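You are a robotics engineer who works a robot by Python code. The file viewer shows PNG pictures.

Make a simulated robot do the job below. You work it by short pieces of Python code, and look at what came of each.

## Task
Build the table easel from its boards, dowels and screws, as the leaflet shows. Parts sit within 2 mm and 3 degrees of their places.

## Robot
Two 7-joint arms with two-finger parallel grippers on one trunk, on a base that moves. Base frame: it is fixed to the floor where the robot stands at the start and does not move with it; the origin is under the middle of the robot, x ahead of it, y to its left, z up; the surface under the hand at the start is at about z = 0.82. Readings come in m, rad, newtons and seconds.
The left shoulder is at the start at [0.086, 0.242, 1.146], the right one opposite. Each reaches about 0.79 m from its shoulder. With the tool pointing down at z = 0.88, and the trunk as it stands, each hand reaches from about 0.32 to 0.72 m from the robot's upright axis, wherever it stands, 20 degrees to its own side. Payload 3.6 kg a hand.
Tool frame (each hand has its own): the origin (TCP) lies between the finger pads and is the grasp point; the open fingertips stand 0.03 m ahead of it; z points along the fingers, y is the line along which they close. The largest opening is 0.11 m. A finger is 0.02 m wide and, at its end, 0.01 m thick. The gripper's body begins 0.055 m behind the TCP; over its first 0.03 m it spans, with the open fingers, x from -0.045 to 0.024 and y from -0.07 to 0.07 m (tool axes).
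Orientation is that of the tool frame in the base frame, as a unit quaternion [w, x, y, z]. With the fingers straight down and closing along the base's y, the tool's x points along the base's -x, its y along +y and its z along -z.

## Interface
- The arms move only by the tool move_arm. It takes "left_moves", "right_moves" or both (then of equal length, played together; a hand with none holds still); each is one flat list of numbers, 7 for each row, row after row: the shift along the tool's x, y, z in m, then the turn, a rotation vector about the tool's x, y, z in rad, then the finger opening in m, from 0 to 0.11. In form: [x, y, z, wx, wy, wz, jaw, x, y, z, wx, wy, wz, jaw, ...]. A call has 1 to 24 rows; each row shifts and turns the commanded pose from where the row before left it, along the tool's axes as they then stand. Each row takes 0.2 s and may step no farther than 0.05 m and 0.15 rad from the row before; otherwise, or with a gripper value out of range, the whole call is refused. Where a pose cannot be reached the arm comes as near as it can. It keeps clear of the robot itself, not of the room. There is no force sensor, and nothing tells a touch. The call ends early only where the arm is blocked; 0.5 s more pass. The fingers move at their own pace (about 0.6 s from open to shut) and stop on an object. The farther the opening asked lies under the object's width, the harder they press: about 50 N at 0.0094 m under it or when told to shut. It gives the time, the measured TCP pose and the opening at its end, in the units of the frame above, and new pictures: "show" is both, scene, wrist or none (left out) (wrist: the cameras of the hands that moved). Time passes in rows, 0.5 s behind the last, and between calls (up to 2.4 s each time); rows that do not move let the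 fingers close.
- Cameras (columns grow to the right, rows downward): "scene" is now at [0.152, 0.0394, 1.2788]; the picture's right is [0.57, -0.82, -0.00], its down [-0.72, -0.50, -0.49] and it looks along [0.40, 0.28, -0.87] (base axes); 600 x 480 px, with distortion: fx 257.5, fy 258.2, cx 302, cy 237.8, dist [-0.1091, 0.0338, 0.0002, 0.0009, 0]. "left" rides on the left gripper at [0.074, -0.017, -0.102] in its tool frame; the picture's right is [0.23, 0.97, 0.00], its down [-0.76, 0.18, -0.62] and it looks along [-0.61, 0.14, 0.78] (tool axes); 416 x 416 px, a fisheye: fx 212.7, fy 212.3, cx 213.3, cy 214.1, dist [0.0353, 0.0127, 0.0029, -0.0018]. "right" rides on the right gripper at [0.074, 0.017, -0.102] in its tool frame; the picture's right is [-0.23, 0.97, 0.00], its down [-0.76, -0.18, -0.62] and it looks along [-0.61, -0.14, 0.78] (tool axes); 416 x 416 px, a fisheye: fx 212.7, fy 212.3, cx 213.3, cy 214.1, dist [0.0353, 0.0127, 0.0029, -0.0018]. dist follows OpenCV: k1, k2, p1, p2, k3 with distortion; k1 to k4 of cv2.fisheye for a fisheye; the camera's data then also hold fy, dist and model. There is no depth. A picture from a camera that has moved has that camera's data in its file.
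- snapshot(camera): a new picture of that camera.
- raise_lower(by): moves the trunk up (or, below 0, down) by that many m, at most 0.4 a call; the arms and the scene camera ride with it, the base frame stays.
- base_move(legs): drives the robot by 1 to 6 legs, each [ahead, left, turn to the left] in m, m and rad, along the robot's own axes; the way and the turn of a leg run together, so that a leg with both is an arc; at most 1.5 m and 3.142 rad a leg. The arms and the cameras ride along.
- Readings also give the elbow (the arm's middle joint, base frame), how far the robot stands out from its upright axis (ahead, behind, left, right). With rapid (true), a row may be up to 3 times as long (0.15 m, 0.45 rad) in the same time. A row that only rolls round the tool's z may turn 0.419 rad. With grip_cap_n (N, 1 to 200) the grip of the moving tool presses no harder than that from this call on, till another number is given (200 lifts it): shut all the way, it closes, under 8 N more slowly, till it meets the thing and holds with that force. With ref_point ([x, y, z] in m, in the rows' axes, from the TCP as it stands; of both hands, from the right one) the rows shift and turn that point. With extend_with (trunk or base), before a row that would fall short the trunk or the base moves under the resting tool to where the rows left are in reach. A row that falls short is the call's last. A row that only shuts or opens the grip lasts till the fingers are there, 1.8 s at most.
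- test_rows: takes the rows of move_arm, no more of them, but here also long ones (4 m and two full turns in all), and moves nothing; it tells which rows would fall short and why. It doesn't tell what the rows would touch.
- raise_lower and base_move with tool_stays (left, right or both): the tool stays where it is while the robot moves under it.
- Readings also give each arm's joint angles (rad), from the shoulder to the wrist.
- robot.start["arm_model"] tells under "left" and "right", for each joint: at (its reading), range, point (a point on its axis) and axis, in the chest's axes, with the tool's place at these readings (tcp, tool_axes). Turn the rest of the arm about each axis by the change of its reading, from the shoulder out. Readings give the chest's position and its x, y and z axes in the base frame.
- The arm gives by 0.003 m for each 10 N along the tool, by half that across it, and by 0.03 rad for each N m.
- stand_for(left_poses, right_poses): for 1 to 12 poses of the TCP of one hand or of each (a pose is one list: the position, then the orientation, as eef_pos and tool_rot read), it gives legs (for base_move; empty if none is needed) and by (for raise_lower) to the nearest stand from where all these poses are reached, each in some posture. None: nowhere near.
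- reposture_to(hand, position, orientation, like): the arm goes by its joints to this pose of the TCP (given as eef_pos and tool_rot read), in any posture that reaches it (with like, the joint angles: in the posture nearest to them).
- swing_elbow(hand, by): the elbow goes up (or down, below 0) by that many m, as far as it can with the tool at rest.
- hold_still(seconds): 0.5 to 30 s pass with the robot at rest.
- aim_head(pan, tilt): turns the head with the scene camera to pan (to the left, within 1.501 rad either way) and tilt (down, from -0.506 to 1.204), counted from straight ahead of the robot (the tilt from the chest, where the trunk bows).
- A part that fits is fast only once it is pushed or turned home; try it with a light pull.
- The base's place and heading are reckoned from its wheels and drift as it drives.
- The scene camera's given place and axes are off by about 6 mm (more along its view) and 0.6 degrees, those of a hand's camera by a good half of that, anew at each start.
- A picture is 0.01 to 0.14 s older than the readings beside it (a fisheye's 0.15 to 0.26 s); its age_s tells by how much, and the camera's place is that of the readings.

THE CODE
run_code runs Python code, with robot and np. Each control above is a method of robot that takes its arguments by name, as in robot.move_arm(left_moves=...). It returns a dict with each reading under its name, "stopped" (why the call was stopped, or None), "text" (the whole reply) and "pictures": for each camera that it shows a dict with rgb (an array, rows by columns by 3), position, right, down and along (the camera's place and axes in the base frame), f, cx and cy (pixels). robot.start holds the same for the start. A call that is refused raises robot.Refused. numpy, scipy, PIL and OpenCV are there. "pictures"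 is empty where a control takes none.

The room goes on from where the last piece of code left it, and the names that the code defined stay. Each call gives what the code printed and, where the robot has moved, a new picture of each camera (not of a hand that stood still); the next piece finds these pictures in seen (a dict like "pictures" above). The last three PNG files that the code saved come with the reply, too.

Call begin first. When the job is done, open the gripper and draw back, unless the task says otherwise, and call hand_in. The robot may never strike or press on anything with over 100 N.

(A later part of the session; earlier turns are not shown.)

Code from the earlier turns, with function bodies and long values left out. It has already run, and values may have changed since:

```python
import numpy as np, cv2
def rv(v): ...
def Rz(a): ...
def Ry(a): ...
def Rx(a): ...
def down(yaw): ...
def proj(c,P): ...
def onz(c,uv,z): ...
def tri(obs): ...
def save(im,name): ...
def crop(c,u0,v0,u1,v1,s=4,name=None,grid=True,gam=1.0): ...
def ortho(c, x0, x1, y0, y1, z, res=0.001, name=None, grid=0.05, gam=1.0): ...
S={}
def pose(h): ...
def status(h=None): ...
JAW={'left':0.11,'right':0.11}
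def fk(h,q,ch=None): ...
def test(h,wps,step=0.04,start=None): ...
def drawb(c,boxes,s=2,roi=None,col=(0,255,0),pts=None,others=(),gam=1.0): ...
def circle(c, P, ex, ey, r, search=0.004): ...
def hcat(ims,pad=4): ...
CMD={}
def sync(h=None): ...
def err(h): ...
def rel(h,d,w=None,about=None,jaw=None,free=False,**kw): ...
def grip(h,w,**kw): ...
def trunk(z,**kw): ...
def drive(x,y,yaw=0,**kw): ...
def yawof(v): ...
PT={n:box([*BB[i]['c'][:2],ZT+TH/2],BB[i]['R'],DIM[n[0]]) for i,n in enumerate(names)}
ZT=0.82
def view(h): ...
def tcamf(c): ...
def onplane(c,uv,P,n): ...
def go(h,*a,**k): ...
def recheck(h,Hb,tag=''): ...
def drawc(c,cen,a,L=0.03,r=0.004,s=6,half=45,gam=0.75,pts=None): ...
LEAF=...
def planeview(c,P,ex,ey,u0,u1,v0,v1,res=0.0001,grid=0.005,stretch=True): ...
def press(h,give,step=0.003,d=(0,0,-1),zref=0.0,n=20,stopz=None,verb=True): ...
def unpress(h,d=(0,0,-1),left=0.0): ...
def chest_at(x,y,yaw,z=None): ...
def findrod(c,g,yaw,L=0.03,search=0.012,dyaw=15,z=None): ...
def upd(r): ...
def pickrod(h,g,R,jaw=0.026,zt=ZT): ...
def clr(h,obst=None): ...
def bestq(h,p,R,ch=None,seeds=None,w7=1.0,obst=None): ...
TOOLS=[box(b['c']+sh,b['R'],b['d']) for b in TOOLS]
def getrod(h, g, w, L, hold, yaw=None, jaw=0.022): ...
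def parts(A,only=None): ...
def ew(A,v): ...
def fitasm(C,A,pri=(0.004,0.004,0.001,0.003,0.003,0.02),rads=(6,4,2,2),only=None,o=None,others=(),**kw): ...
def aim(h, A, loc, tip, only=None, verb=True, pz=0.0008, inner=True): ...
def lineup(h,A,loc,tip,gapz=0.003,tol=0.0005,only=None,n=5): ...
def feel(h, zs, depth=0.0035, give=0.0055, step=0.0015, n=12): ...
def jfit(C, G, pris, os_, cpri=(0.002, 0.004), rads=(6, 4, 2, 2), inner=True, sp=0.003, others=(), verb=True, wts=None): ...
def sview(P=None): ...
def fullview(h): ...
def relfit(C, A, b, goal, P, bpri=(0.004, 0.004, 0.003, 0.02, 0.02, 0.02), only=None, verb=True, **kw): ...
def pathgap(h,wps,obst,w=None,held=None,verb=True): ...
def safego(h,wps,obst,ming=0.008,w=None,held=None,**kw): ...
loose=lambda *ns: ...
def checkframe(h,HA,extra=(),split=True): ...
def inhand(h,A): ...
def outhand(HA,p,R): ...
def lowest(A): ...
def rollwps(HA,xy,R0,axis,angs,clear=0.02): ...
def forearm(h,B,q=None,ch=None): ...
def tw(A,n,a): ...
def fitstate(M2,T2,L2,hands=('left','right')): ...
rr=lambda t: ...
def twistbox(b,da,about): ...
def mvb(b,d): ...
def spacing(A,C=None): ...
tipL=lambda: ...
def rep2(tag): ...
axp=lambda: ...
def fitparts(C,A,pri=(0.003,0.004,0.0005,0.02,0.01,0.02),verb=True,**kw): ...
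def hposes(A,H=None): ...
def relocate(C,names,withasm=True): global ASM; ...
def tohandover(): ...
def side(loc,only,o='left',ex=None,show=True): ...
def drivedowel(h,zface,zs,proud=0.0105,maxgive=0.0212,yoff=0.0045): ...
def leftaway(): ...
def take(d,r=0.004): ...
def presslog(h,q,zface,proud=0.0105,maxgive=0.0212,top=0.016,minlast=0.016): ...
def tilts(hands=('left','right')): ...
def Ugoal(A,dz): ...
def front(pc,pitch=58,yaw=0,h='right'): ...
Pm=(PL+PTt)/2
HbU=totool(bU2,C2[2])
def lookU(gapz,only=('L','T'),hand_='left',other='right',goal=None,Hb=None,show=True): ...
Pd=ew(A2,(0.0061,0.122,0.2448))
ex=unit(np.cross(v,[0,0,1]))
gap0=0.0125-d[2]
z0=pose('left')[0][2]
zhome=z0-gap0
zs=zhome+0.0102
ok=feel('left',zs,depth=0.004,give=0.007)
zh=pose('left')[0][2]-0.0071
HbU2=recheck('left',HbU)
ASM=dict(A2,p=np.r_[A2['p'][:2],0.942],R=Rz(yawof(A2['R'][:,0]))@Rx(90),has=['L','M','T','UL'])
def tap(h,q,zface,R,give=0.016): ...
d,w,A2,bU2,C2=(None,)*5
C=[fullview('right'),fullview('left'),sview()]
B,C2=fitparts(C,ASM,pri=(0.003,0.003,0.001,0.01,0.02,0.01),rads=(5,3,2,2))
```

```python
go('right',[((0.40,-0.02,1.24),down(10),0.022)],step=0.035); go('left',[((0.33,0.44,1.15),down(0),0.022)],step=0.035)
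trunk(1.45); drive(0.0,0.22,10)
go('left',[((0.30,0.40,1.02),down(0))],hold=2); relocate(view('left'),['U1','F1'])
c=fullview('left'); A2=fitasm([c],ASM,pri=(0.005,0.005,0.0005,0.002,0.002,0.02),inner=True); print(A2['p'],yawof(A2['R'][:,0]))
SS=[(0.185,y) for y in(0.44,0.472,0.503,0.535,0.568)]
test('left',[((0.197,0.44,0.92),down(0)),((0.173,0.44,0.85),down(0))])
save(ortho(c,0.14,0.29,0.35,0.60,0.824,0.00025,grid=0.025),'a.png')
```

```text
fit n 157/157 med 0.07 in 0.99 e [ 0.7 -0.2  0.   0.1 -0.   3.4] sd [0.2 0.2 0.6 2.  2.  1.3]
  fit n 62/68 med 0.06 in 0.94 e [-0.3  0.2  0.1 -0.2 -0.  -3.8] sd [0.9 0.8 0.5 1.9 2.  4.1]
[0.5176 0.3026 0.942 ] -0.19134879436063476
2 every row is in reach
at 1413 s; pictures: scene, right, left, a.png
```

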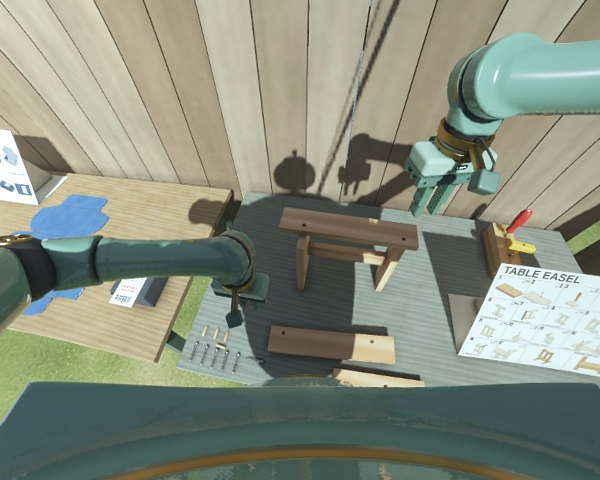

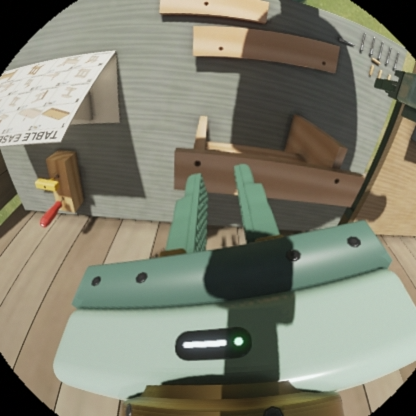

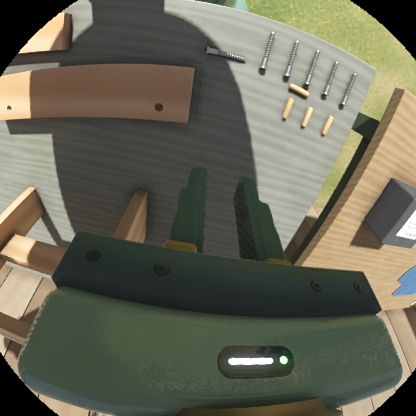

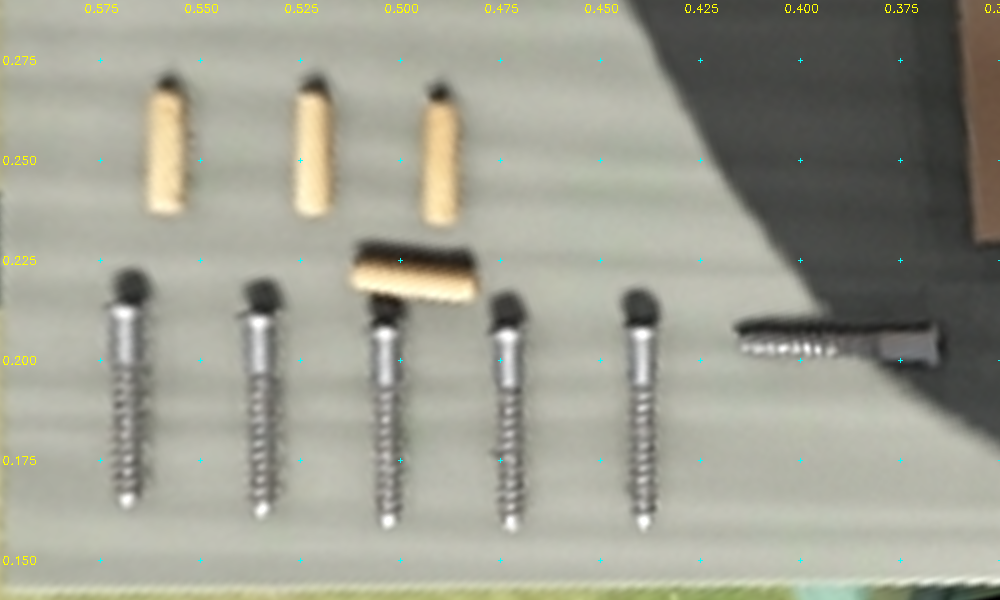

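```python
ASM=dict(A2,p=np.r_[A2['p'][:2],0.942],R=Rz(yawof(A2['R'][:,0]))@Rx(90))
im=getrod('left',(0.184,0.4395),0,0.05,-0.010)
def tohandover(stand=0.075):
    H,RA,RB=hposes('left'); obst=parts(ASM)
    go('right',[(H-RB[:,2]*(stand+0.065),RB,0.024)],step=0.035)
    p=CMD['left'][0]; safego('left',[((p[0]+0.04,p[1]+0.01,1.14),None),(H-RA[:,2]*0.0265,RA)],obst,step=0.03,hold=2)
    go('right',[(H-RB[:,2]*stand,RB)],step=0.025,hold=3)
tohandover(0.08)
def screwtake():
    c=view('right'); ct=tcamf(c); pA,RA=pose('left')
    cen=pA+RA@np.array([-0.010,0,0.0262]); c0=(cen-c['tp'])@c['tR']; a0=RA[:,0]@c['tR']
    near=c0-a0*0.025; d=near-np.array([0.0008,0,0.03-0.013]); print(' shift',(d*1e3).round(1))
    return c['tR']@d,drawc(ct,c0,a0,0.05,0.0035,gam=0.6)
d,im2=screwtake(); save(hcat([im,im2]),'a.png')
```

```text
rod [0.1908 0.4399 0.824 ] -0.5 0.22
 picked; off by [-1.3  0.3  0.1] width 0.0052
  path: parts 0.124 other hand 0.091 table 0.059 arm 0.176 ik 0.0000 [ 1.04  0.65 -1.22  1.93  1.82 -1.17 -0.15]
 shift [ 1.3  1.1 26. ]
at 1426 s; pictures: scene, right, left, a.png
```

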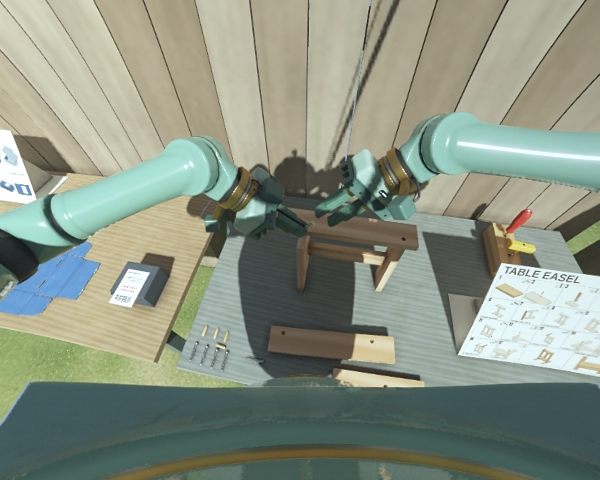

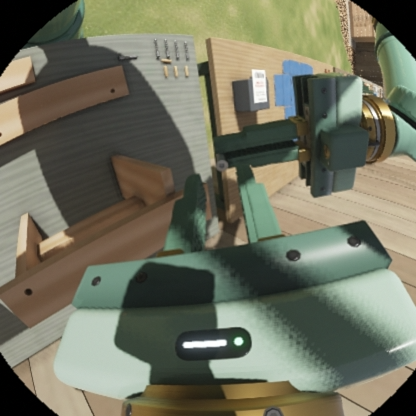

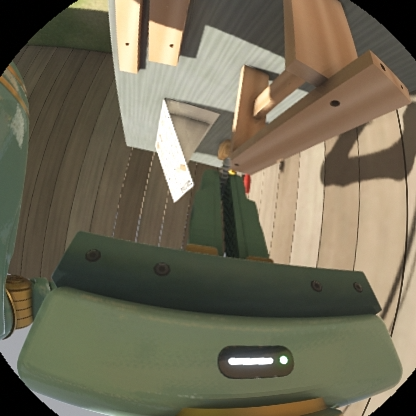

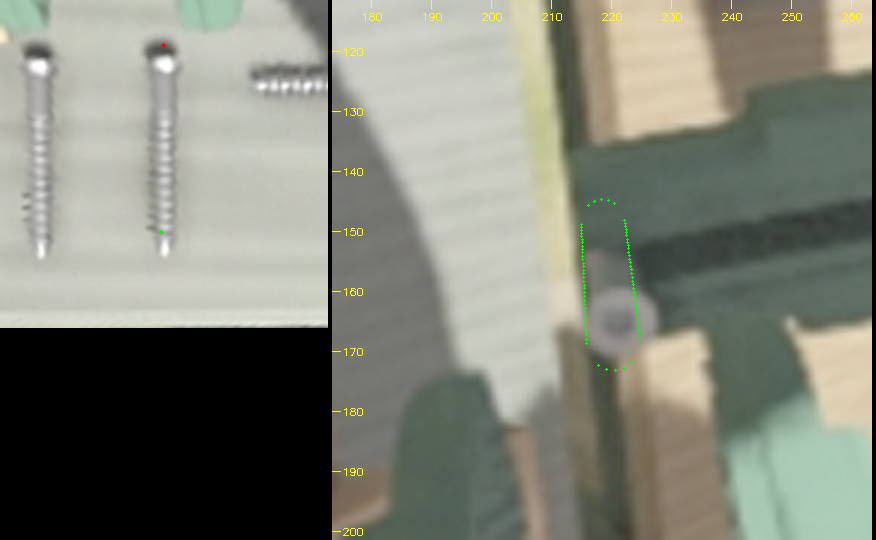

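```python
c=view('right'); ct=tcamf(c); pA,RA=pose('left')
Ph=onplane(c,(221.5,165),pA,RA[:,1])[0]; print('head in left tool',(Ph-pA)@RA*1e3,'in right tool',(Ph-c['tp'])@c['tR']*1e3)
near=pA+RA@[-0.030,0,0.025]; nt=(near-c['tp'])@c['tR']; print(nt*1e3, proj(c,near))
d=c['tR']@(np.array([nt[0]*0.5+((Ph-c['tp'])@c['tR'])[0]*0.5,((Ph-c['tp'])@c['tR'])[1],nt[2]])-[0.0008,0,0.017]); print(d@c['tR']*1e3)
take(d)
cl=view('left'); pB,RB=pose('right'); ct=tcamf(dict(cl,tp=pB,tR=RB))
save(planeview(ct,(0,0,0),(1,0,0),(0,0,-1),-0.02,0.02,-0.08,-0.005,0.00012),'a.png')
```

```text
head in left tool [-26.2555   0.      25.0645] in right tool [ 2.1105  2.1965 51.7677]
[ 2.1221  2.2849 48.0237] [[221.7639 166.9865]]
[ 1.3163  2.1965 31.0237]
 taken 0.0084
at 1430 s; pictures: scene, right, left, a.png
```

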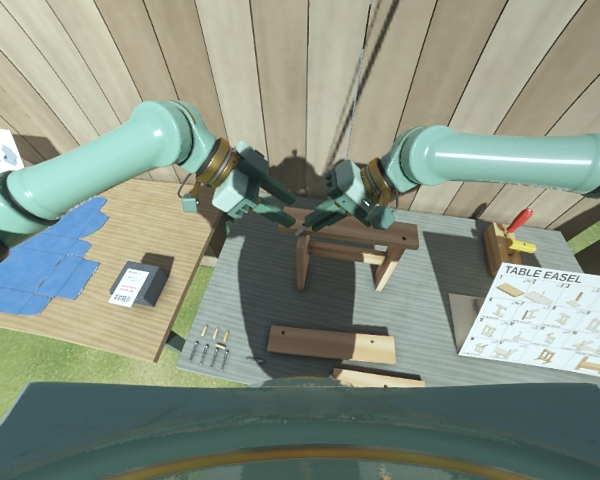

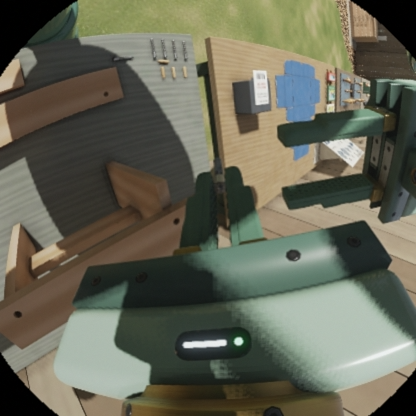

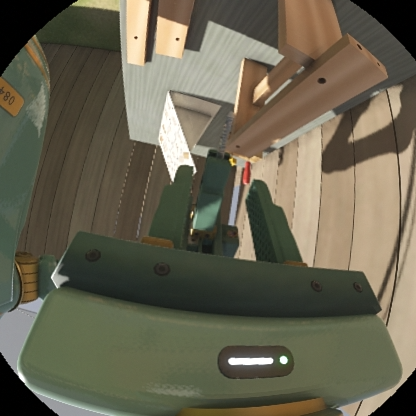

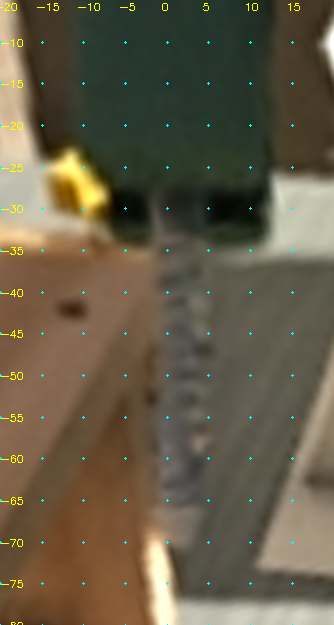

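```python
tip=np.array([0.0005,0,0.0695]); loc=(-0.028,0.140,0); P=ew(ASM,loc); R=down(0)
go('left',[((0.33,0.48,1.22),Rx(-50)@down(0),0.0)],step=0.035)
safego('right',[((0.42,0.24,1.23),R),(P+[0,0,0.045]-R@tip,R)],parts(ASM),step=0.03,hold=3)
d,A2,c=aim('right',ASM,loc,tip,['UL','L']); P2,sc,im=circle(c,ew(A2,loc),A2['R'][:,0],A2['R'][:,2],0.005,0.003); print((P2-A2['p'])@A2['R']*1e3,sc)
save(hcat([im,drawb(c,parts(A2),3,(130,60,310,240))]),'a.png')
```

```text
path: parts 0.084 other hand 0.134 table 0.346 arm 0.182 ik 0.0000 [ 1.72  0.03 -2.02  1.17  2.31 -1.46  1.64]
  fit n 735/885 med 0.15 in 0.89 e [-0.6 -0.3 -0.7 -0.2 -0.2  2.6] sd [0.1 0.1 0.3 1.  1.1 0.7]
  hole from tip [ -1.9  -1.4 -43.8]
[-27.7 140.   -0.1] 0.5198051333427429
at 1437 s; pictures: scene, right, left, a.png
```

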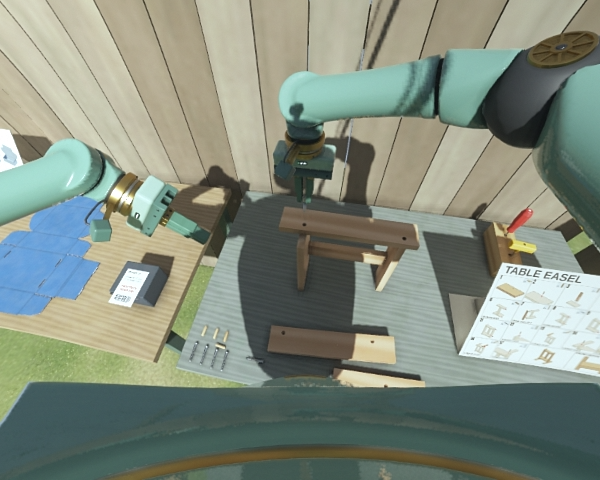

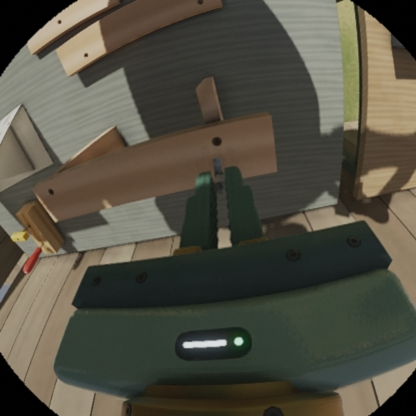

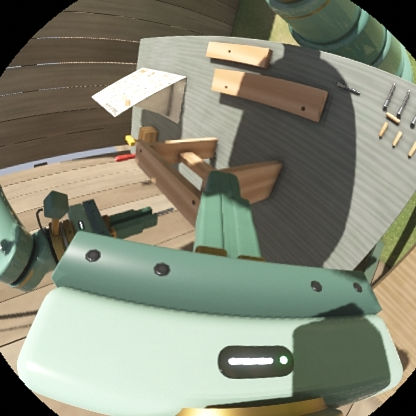

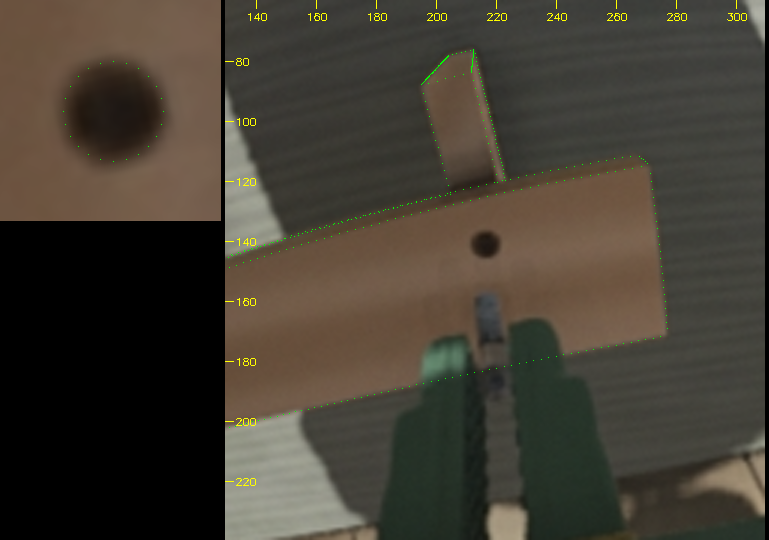

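```python
print(proj(c,c['tp']+c['tR']@tip))
d,A2,c=lineup('right',ASM,loc,tip,gapz=0.004,only=['UL','L'],n=3,tol=0.0007)
zs=P[2]+tip[2]
ok=feel('right',zs,depth=0.03,give=0.004,step=0.002,n=18); print(err('right'))
c=view('right'); save(crop(c,160,110,280,230,6,gam=0.7),'a.png')
```

```text
[[218.7388 158.5462]]
  hole from tip [ -1.9  -1.4 -43.8]
  hole from tip [-1.4  0.8 -4.7]
  hole from tip [-0.1  0.3 -5.1]
  depth/give -2.2/-0.9 -0.4/-0.7 1.3/-0.4 2.7/0.2 3.1/1.8 4.6/2.3 9.2/-0.3 10.7/0.2 13.6/-0.7 14.8/0.1 17.0/-0.1 18.6/0.3 19.1/1.8 19.5/3.4 19.6/5.3
(array([0.0007, 0.0009, 0.0053]), array([ 0.0041, -0.0048,  0.0005]))
at 1446 s; pictures: scene, right, a.png
```

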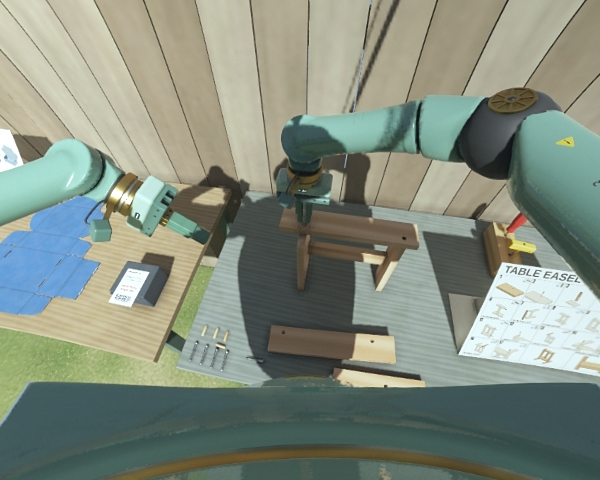

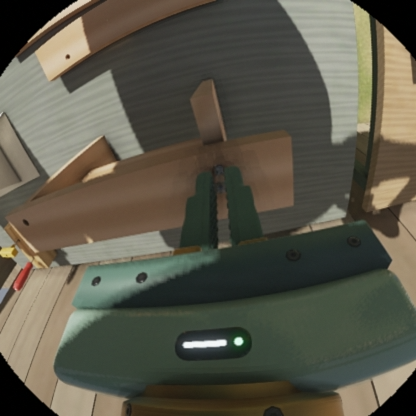

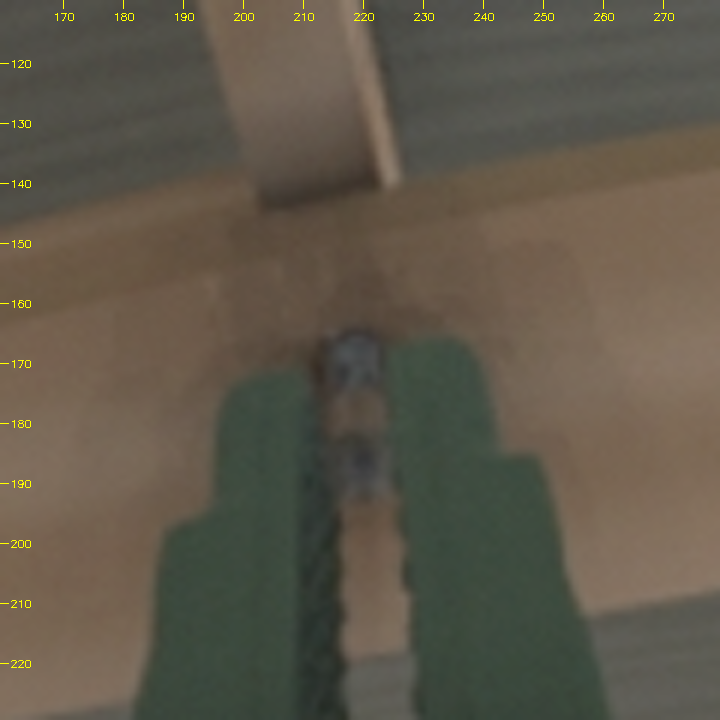

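```python
src='''
def roll(h,ang,dz=0.0,rate=0.40,hold=1,jaw=None,**kw):
    # turn about the tool's z by ang, with a feed of dz along it
    n=max(1,int(np.ceil(abs(ang)/(rate if dz==0 else min(rate,0.145))-1e-9))); j=float(JAW[h] if jaw is None else jaw)
    rows=[[0,0,dz/n,0,0,ang/n,j]]*n+[[0,0,0,0,0,0,j]]*hold; p,R=CMD[h]
    for i in range(0,len(rows),24):
        r=upd(robot.move_arm(**{h+'_moves':[float(x) for x in sum(rows[i:i+24],[])]},**kw)); JAW[h]=j
        for w in rows[i:i+24]: p=p+R@np.array(w[:3]); R=R@rv(w[3:6])
        CMD[h]=(p,R)
        if r['stopped'] or 'out of reach' in r['text']: print('STOPPED',r['stopped'],r['text'][:300]); sync(h); raise RuntimeError('stopped')
    return r
def room(h): return S[h+" joints allow a turn about the tool's z of"]
'''
open('helpers24.py','w').write(src); exec(src)
print(room('right'),S['right_joint angles'])
rel('right',(0,0,0.0015),hold=0)
z0=pose('right')[0][2]
roll('right',1.2,rate=0.2); print(err('right'),(z0-pose('right')[0][2])*1e3,room('right'),S['right_joint angles'])
unpress('right'); grip('right',0.024); rel('right',(0,0,0.04),step=0.02,free=True,hold=2)
c=view('right'); save(crop(c,160,110,280,230,6,gam=0.7),'a.png')
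```

```text
[1.571, -4.712] [1.583, 0.01, -2.033, 1.108, 2.173, -1.365, 1.613]
(array([ 0.0006, -0.0002,  0.0024]), array([-0.0019, -0.0087,  0.0073])) 1.3999999999998458 [0.524, -5.934] [1.639, -0.038, -2.185, 1.098, 2.274, -1.246, 2.735]
at 1451 s; pictures: scene, right, a.png
```

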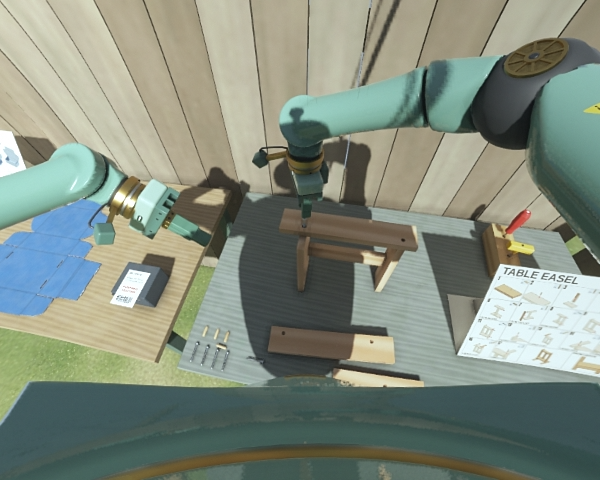

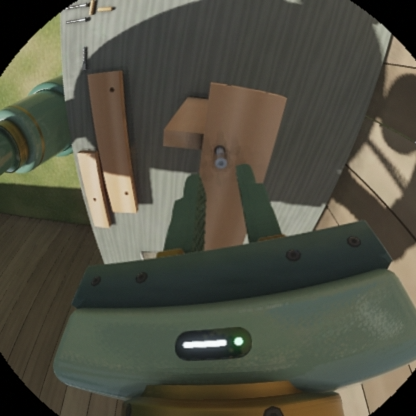

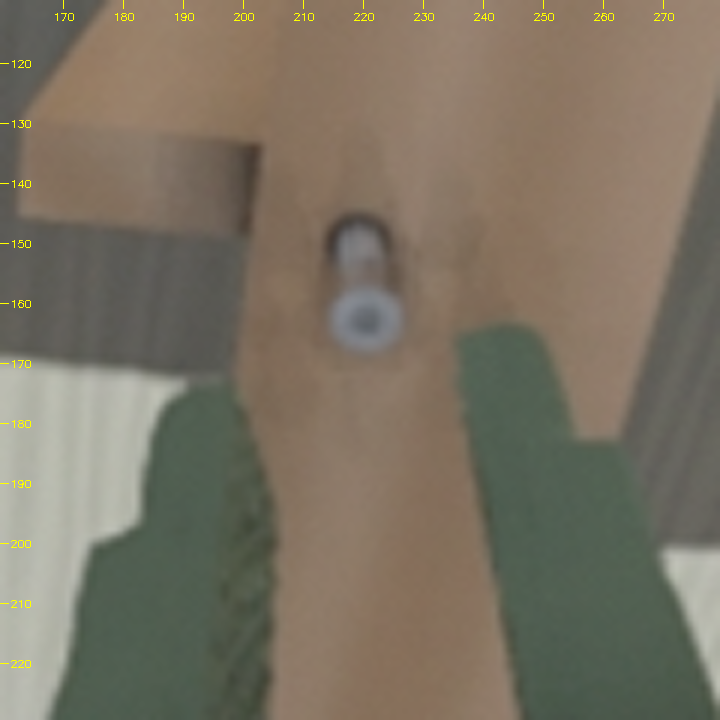

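```python
SS=[None,(0.183,0.4725),(0.1835,0.503),(0.1865,0.535),(0.189,0.568)]
def getscrew(g,hold=-0.010):
    go('left',[((g[0]+0.012,g[1],ZT+0.10),down(0),0.022)],hold=2)
    c=view('left'); cen,w2,s_,im=findrod(c,g,0,0.05,0.007,6); print(' rod',cen,w2,round(s_,2))
    im=ortho(c,g[0]-0.04,g[0]+0.04,g[1]-0.02,g[1]+0.02,0.824,0.0002,grid=0.02)
    cen[0]=g[0]; pickrod('left',cen+Rz(w2)[:,0]*hold,down(w2),jaw=0.022)
    if not 0.0035<S['left_width']<0.0095: raise RuntimeError('no rod in hand')
    return im
def screwtake(out=0.035):
    c=view('right'); pA,RA=pose('left'); near=pA+RA@[-out,0,0.025]; nt=(near-c['tp'])@c['tR']
    # the head's face, by its socket
    P2,sc,im=circle(c,near,c['tR'][:,0],c['tR'][:,1],0.002,0.003); ht=(P2-c['tp'])@c['tR']; print(' head by arm',(nt*1e3).round(1),'by eye',(ht*1e3).round(1),round(sc,2))
    d=np.array([(nt[0]+ht[0])/2,ht[1],nt[2]])-[0.0008,0,0.017]
    return c['tR']@d,cv2.resize(im,None,fx=2,fy=2)
p=CMD['right'][0]; go('right',[(p+[0,0,0.03],None),((0.42,0.10,1.26),down(10))],step=0.035)
go('left',[((0.28,0.48,1.12),down(0),0.022)],step=0.035)
im=getscrew(SS[1]); tohandover(0.085); d,im2=screwtake(); save(hcat([im,im2]),'a.png')
```

```text
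rod [0.1886 0.4713 0.824 ] 0.0 0.23
 picked; off by [ 0.  -1.2  0.8] width 0.0052
  path: parts 0.129 other hand 0.096 table 0.059 arm 0.178 ik 0.0000 [ 1.13  0.67 -1.34  1.92  1.84 -1.07 -0.19]
 head by arm [ 0.1  1.8 48.5] by eye [ 0.4  1.7 48.5] 0.26
at 1470 s; pictures: scene, right, left, a.png
```

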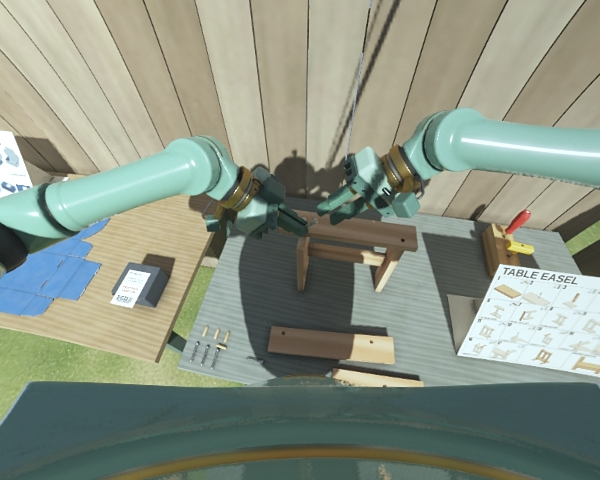

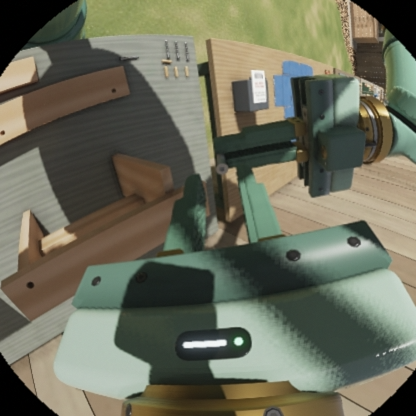

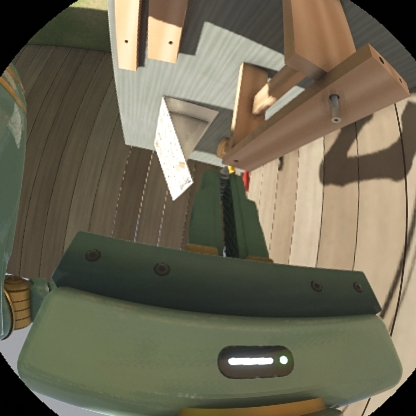

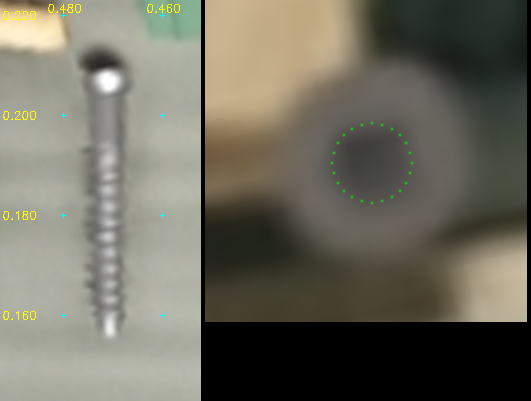

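```python
take(d)
tip=np.array([0.0008,-0.001,0.067]); loc=(-0.028,0.140,0.2448); P=ew(ASM,loc); R=down(60)
safego('right',[((0.44,0.12,1.24),down(30)),(P+[0,0,0.03]-R@tip,R)],parts(ASM),step=0.03,hold=3)
d,A2,c=aim('right',ASM,loc,tip,['UL','T']); P2,sc,im=circle(c,ew(A2,loc),A2['R'][:,0],A2['R'][:,2],0.005,0.003); print((P2-A2['p'])@A2['R']*1e3,sc)
def tipview(c,tip):
    ct=tcamf(c); return planeview(ct,(tip[0],0,0),(0,1,0),(0,0,-1),-0.012,0.012,-tip[2]-0.025,-0.01,0.0001)
save(hcat([im,tipview(c,tip)]),'a.png')
```

```text
taken 0.0083
  path: parts 0.067 other hand 0.045 table 0.329 arm 0.176 ik 0.0000 [ 1.63  0.79 -1.9   1.72  2.   -1.51  0.49]
  fit n 438/512 med 0.18 in 0.83 e [ 1.7 -0.4 -0.2 -1.7  0.7  6.6] sd [0.2 0.2 0.5 1.6 1.3 2. ]
  hole from tip [ -0.6  -1.2 -29. ]
[-27.9 140.  245. ] 0.5591825842857361
at 1477 s; pictures: scene, right, left, a.png
```

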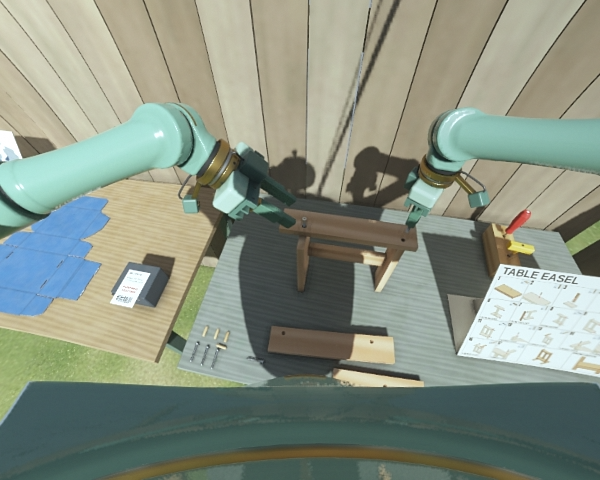

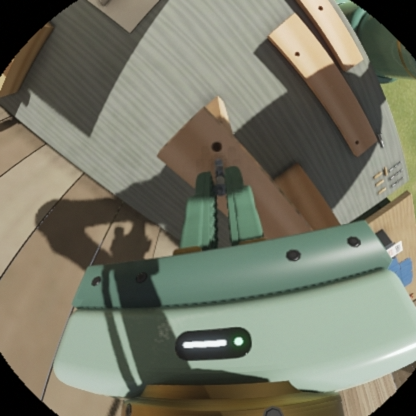

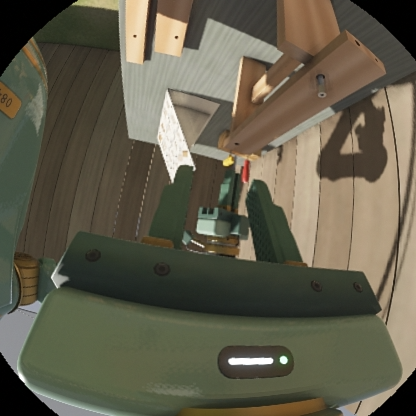

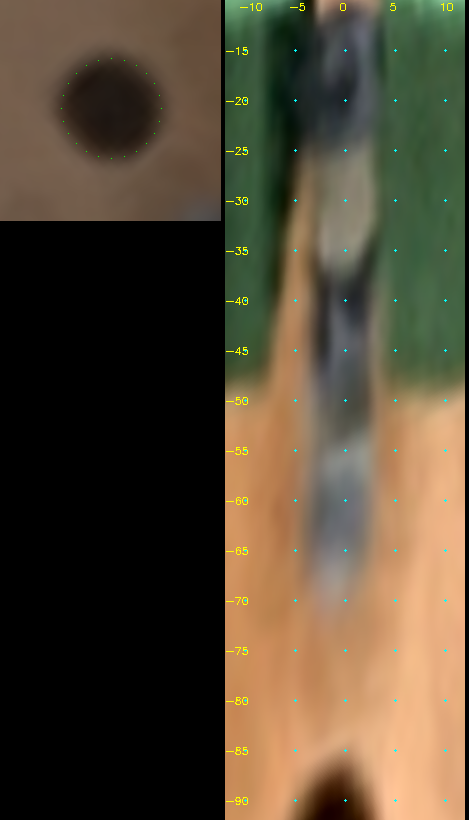

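```python
def setscrew(loc,tip,only,turn=1.5):
    P=ew(ASM,loc)
    d,A2,c=lineup('right',ASM,loc,tip,gapz=0.004,only=only,n=3,tol=0.0007)
    zs=P[2]+tip[2]
    feel('right',zs,depth=0.03,give=0.0042,step=0.002,n=18); dep=zs-pose('right')[0][2]
    if dep<0.015: print('not through'); return False
    rel('right',(0,0,0.0012),hold=0); z0=pose('right')[0][2]
    roll('right',min(turn,room('right')[0]-0.3),rate=0.2); print(err('right'),(z0-pose('right')[0][2])*1e3)
    unpress('right'); grip('right',0.024); rel('right',(0,0,0.04),step=0.02,free=True,hold=2); return True
tip=np.array([0.0008,-0.0007,0.067]); setscrew(loc,tip,['UL','T'])
c=view('right'); save(crop(c,160,110,280,230,6,gam=0.7),'a.png')
```

```text
hole from tip [ -0.3  -1.4 -29. ]
  hole from tip [-0.4  0.2 -4.4]
  depth/give -1.8/-0.4 -0.1/-0.1 1.9/-0.1 3.2/0.6 5.9/-0.1 8.1/-0.3 9.7/0.1 12.0/-0.2 13.1/0.7 16.2/-0.4 17.6/0.2 20.5/-0.7 20.9/0.9 21.0/2.8 21.8/4.0 21.9/5.9
(array([0.0011, 0.0005, 0.0034]), array([ 0.004 , -0.0044,  0.0062])) 1.3000000000000789
at 1492 s; pictures: scene, right, a.png
```

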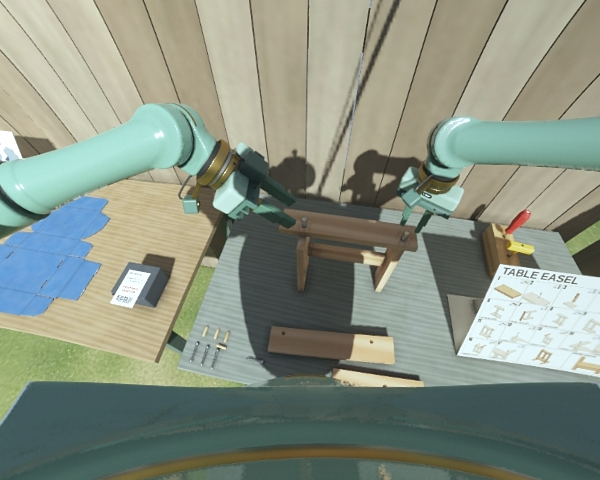

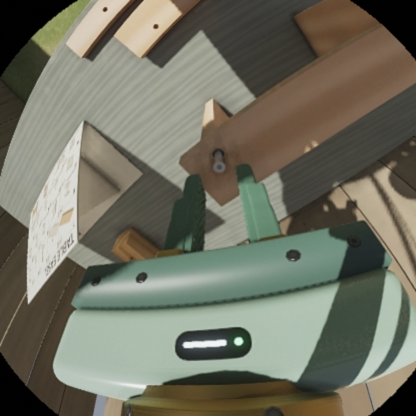

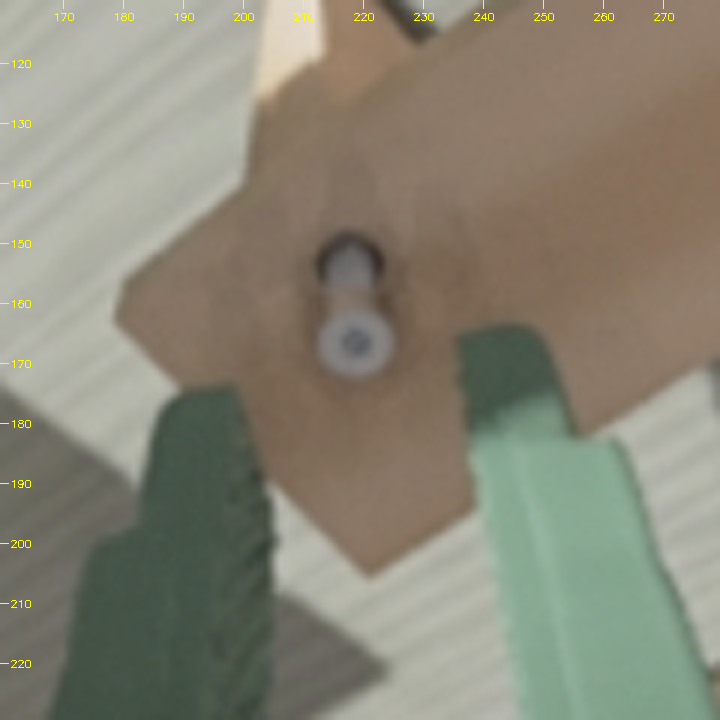

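```python
p=CMD['right'][0]; go('right',[(p+[0,0,0.05],None),((0.42,0.02,1.28),down(40),0.045)],step=0.035)
go('left',[((0.27,0.52,1.22),down(10),0.022)],step=0.035)
KEY=np.array([0.638,-0.378,0.946])
for st in((0.0,-0.10,45,1.45),(0.0,-0.15,50,1.45),(0.0,-0.18,55,1.45),(0.0,-0.18,55,1.40)):
    ch=chest_at(*st); q=bestq('right',KEY,down(85),ch)
    if q is None: print(st,None); continue
    print(st,q.round(2),fk('right',q,ch)[2][3].round(3),'clear %.3f'%forearm('right',LEAF,q,ch))
```

```text
(0.0, -0.1, 45, 1.45) [ 0.42  1.23 -1.19  0.93  2.02 -0.91 -0.92] [ 0.432 -0.416  1.336] clear 0.100
(0.0, -0.15, 50, 1.45) [ 0.44  1.31 -1.33  1.07  2.02 -0.8  -0.79] [ 0.458 -0.44   1.354] clear 0.109
(0.0, -0.18, 55, 1.45) [ 0.37  1.37 -1.35  1.15  2.04 -0.7  -0.75] [ 0.478 -0.444  1.368] clear 0.114
(0.0, -0.18, 55, 1.4) [ 0.57  1.52 -1.51  1.34  2.02 -0.74 -0.65] [ 0.479 -0.461  1.364] clear 0.114
at 1498 s; pictures: scene, right, left
```

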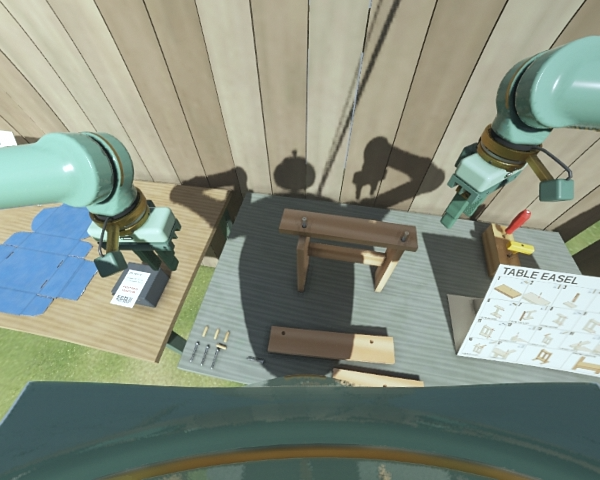

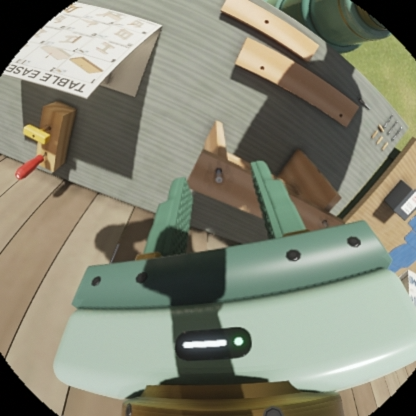

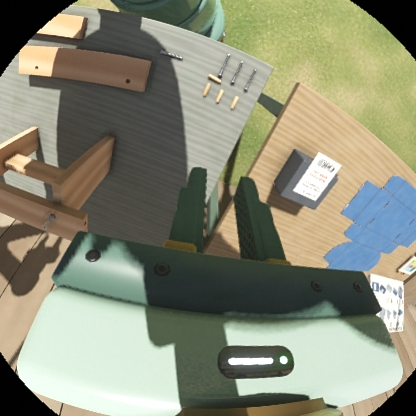

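```python
drive(-0.005,-0.15,50,turnfirst=True); status('right')
R=down(85)
wp=[((0.55,-0.25,1.26),R),((KEY[0],KEY[1],1.20),R),((KEY[0],KEY[1],1.08),R)]
safego('right',wp,parts(ASM),step=0.035,hold=3); clr('right')
ck1=view('right'); save(crop(ck1,110,60,330,280,4,gam=0.8),'a.png'); print(TOOLS)
```

```text
right p [ 0.442  -0.0351  1.2794] x [-0.178 -0.984 -0.   ] z [ 0.  0. -1.] w 0.0456 q [ 1.86  1.04 -1.84  2.07  2.23 -1.78  1.04] elb [ 0.5    -0.3206  1.4976]
t 1503.5 base [-0.0075 -0.1519  0.8671] chest [-0.0059 -0.1479  1.4526] stopped None
  path: parts 0.113 other hand 0.405 table 0.230 arm 0.192 ik 0.0000 [ 1.91  1.68 -2.47  1.44  1.94 -1.17 -0.54]
  right arm clear 0.193 [ 1.74  1.66 -2.33  1.44  1.96 -1.14 -0.55] [ 0.429 -0.494  1.431]
[{'c': array([ 0.687 , -0.377 ,  0.8545]), 'R': array([[ 0.9956,  0.0941,  0.    ],
       [-0.0941,  0.9956, -0.    ],
       [-0.    ,  0.    ,  1.    ]]), 'd': array([0.194, 0.074, 0.069])}, {'c': array([ 0.729, -0.382,  0.96 ]), 'R': array([[1., 0., 0.],
       [0., 1., 0.],
       [0., 0., 1.]]), 'd': array([0.028, 0.028, 0.115])}, {'c': array([ 0.641, -0.376,  0.946]), 'R': array([[ 0.9956,  0.0941,  0.    ],
       [-0.0941,  0.9956, -0.    ],
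       [-0.    ,  0.    ,  1.    ]]), 'd': array([0.022, 0.082, 0.022])}]
at 1508 s; pictures: scene, right, left, a.png
```

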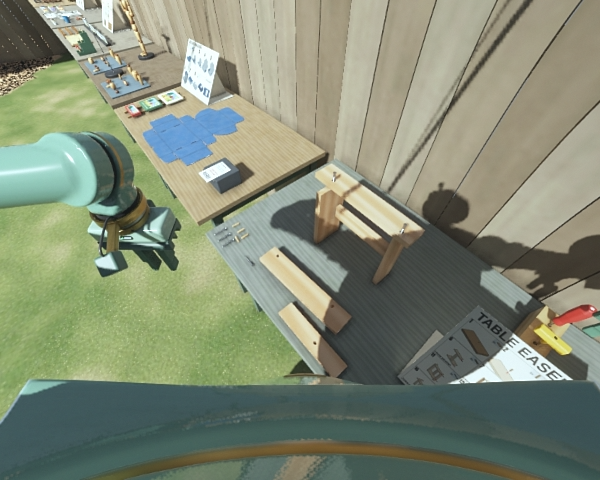

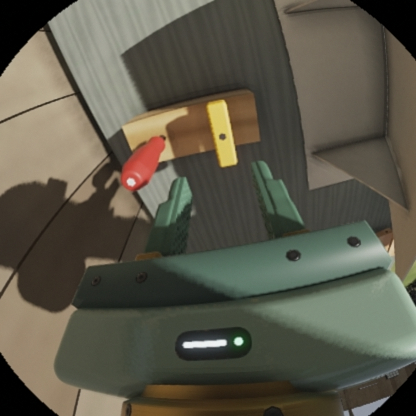

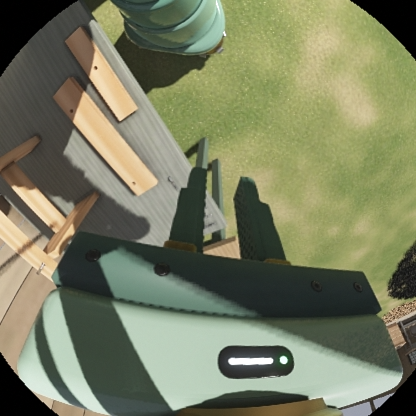

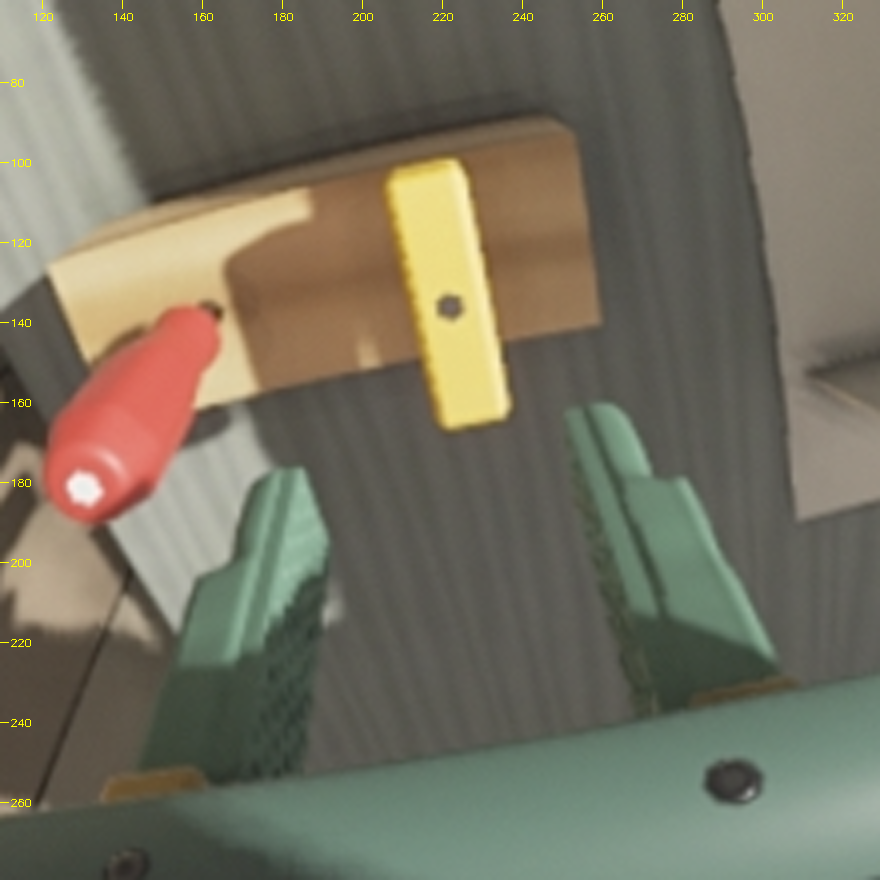

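```python
obk=TOOLS
safego('right',[((KEY[0]-0.01,KEY[1]-0.06,1.03),R)],obk,step=0.03,hold=3); ck2=view('right')
safego('right',[((KEY[0]-0.005,KEY[1]+0.0,1.06),R),((KEY[0]-0.05,KEY[1]+0.06,1.03),down(85))],obk,step=0.03,hold=3); ck3=view('right'); clr('right')
ims=[]
for c in(ck2,ck3):
    u,v=proj(c,KEY-[0,0,0.02])[0].astype(int); u=max(u,70); v=max(v,70); ims.append(crop(c,u-70,v-70,u+70,v+70,6,gam=0.8))
save(hcat(ims),'a.png')
```

```text
path: parts 0.045 other hand 0.773 table 0.180 arm 0.151 ik 0.0000 [ 1.65  1.61 -2.54  1.28  2.13 -0.84 -0.87]
  path: parts 0.045 other hand 0.692 table 0.180 arm 0.122 ik 0.0000 [ 1.62  1.5  -2.45  1.6   1.77 -0.85 -0.29]
  right arm clear 0.121 [ 1.58  1.53 -2.38  1.62  1.76 -0.89 -0.28] [ 0.446 -0.47   1.43 ]
at 1511 s; pictures: scene, right, a.png
```

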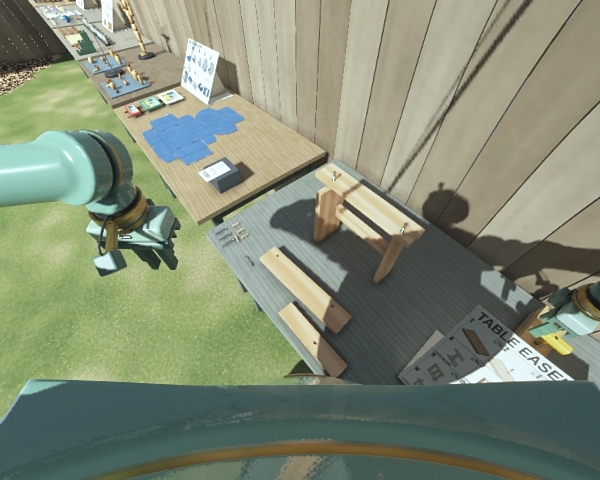

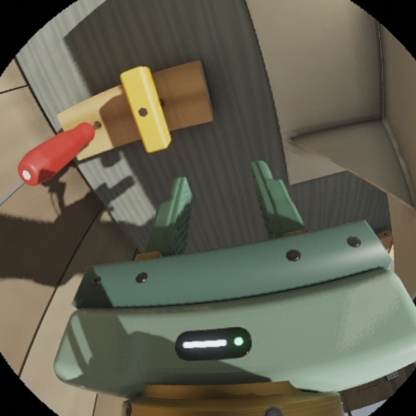

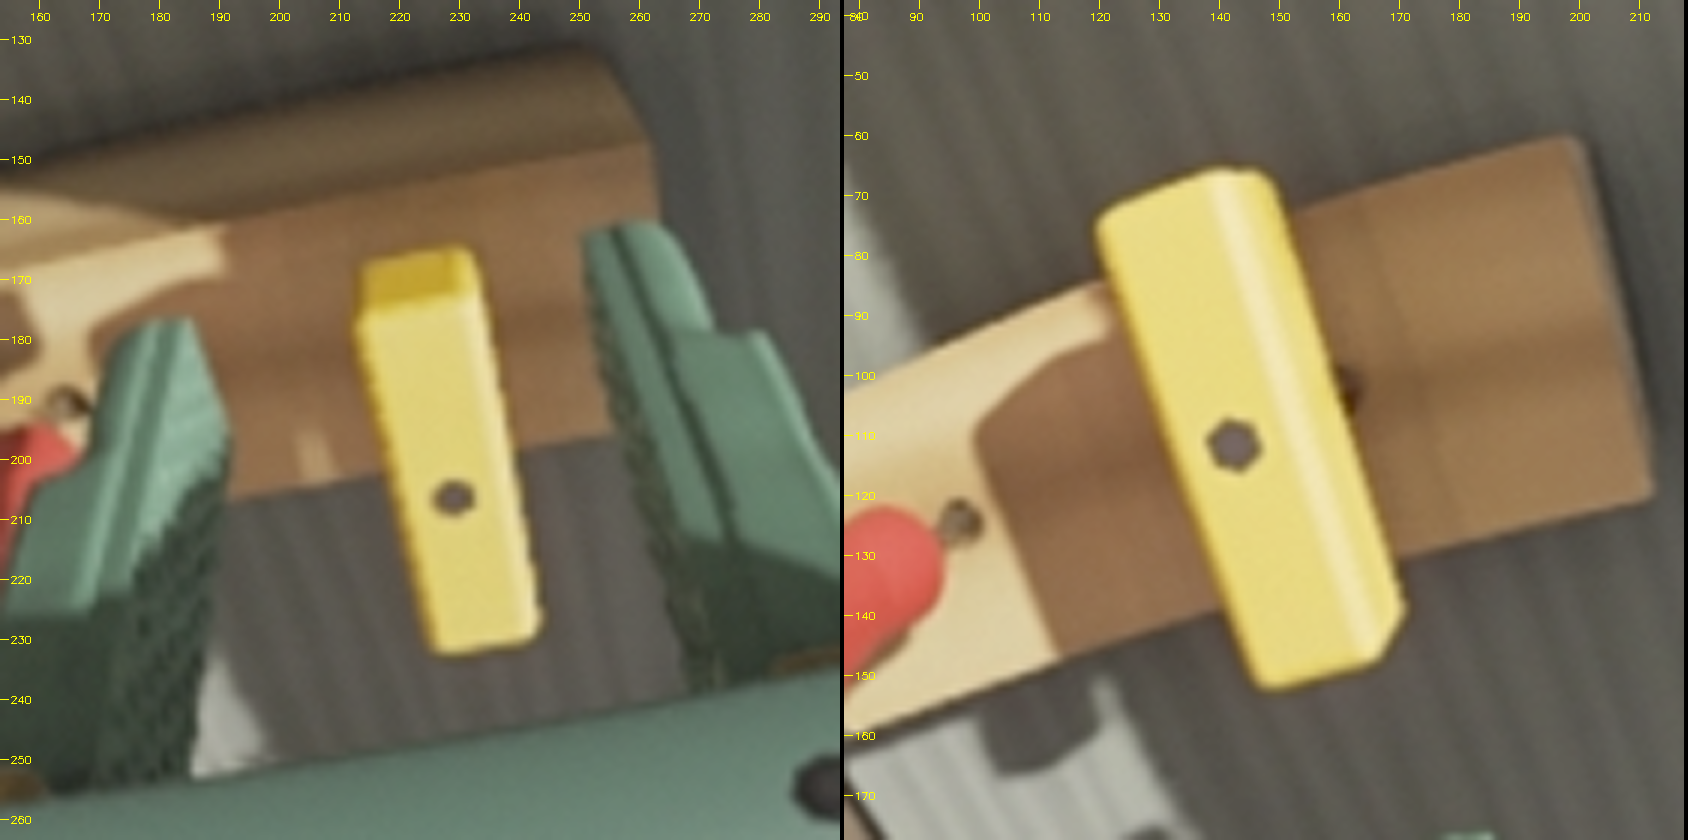

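```python
Pk,res_=tri([(ck1,(221.7,136.2)),(ck2,(229,206.3)),(ck3,(142.2,111.5))]); print(Pk,res_)
for c in(ck1,ck3): print([onz(c,uv,Pk[2])[0].round(4) for uv in ([(207,102),(224,99),(220,167),(237,164)] if c is ck1 else [(120,74),(141,65),(146,153),(166,148)])])
print([onz(ck3,uv,0.889)[0].round(4) for uv in [(199,60),(212,120),(160,103),(96.5,124.5)]],[onz(ck1,uv,0.889)[0].round(4) for uv in [(253,93),(259.5,140.5),(122,126),(162,137.5)]])
print(tri([(ck1,(253,93.5)),(ck2,(262,147.5)),(ck3,(199,60))]))
```

```text
[ 0.6349 -0.3796  0.9537] [0.0007, 0.0008, 0.0003]
[array([ 0.6385, -0.4216,  0.9537]), array([ 0.6207, -0.4191,  0.9537]), array([ 0.649 , -0.3435,  0.9537]), array([ 0.6285, -0.3411,  0.9537])]
[array([ 0.639 , -0.4169,  0.9537]), array([ 0.6197, -0.4157,  0.9537]), array([ 0.6494, -0.3429,  0.9537]), array([ 0.6295, -0.3405,  0.9537])]
[array([ 0.5786, -0.4051,  0.889 ]), array([ 0.5872, -0.3364,  0.889 ]), array([ 0.6356, -0.3759,  0.889 ]), array([ 0.7217, -0.3859,  0.889 ])] [array([ 0.5808, -0.4067,  0.889 ]), array([ 0.5885, -0.3372,  0.889 ]), array([ 0.7698, -0.4264,  0.889 ]), array([ 0.7212, -0.3868,  0.889 ])]
(array([ 0.5795, -0.4051,  0.8853]), [0.001, 0.0005, 0.0008])
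at 1511 s; pictures: none, as the robot has not moved
```

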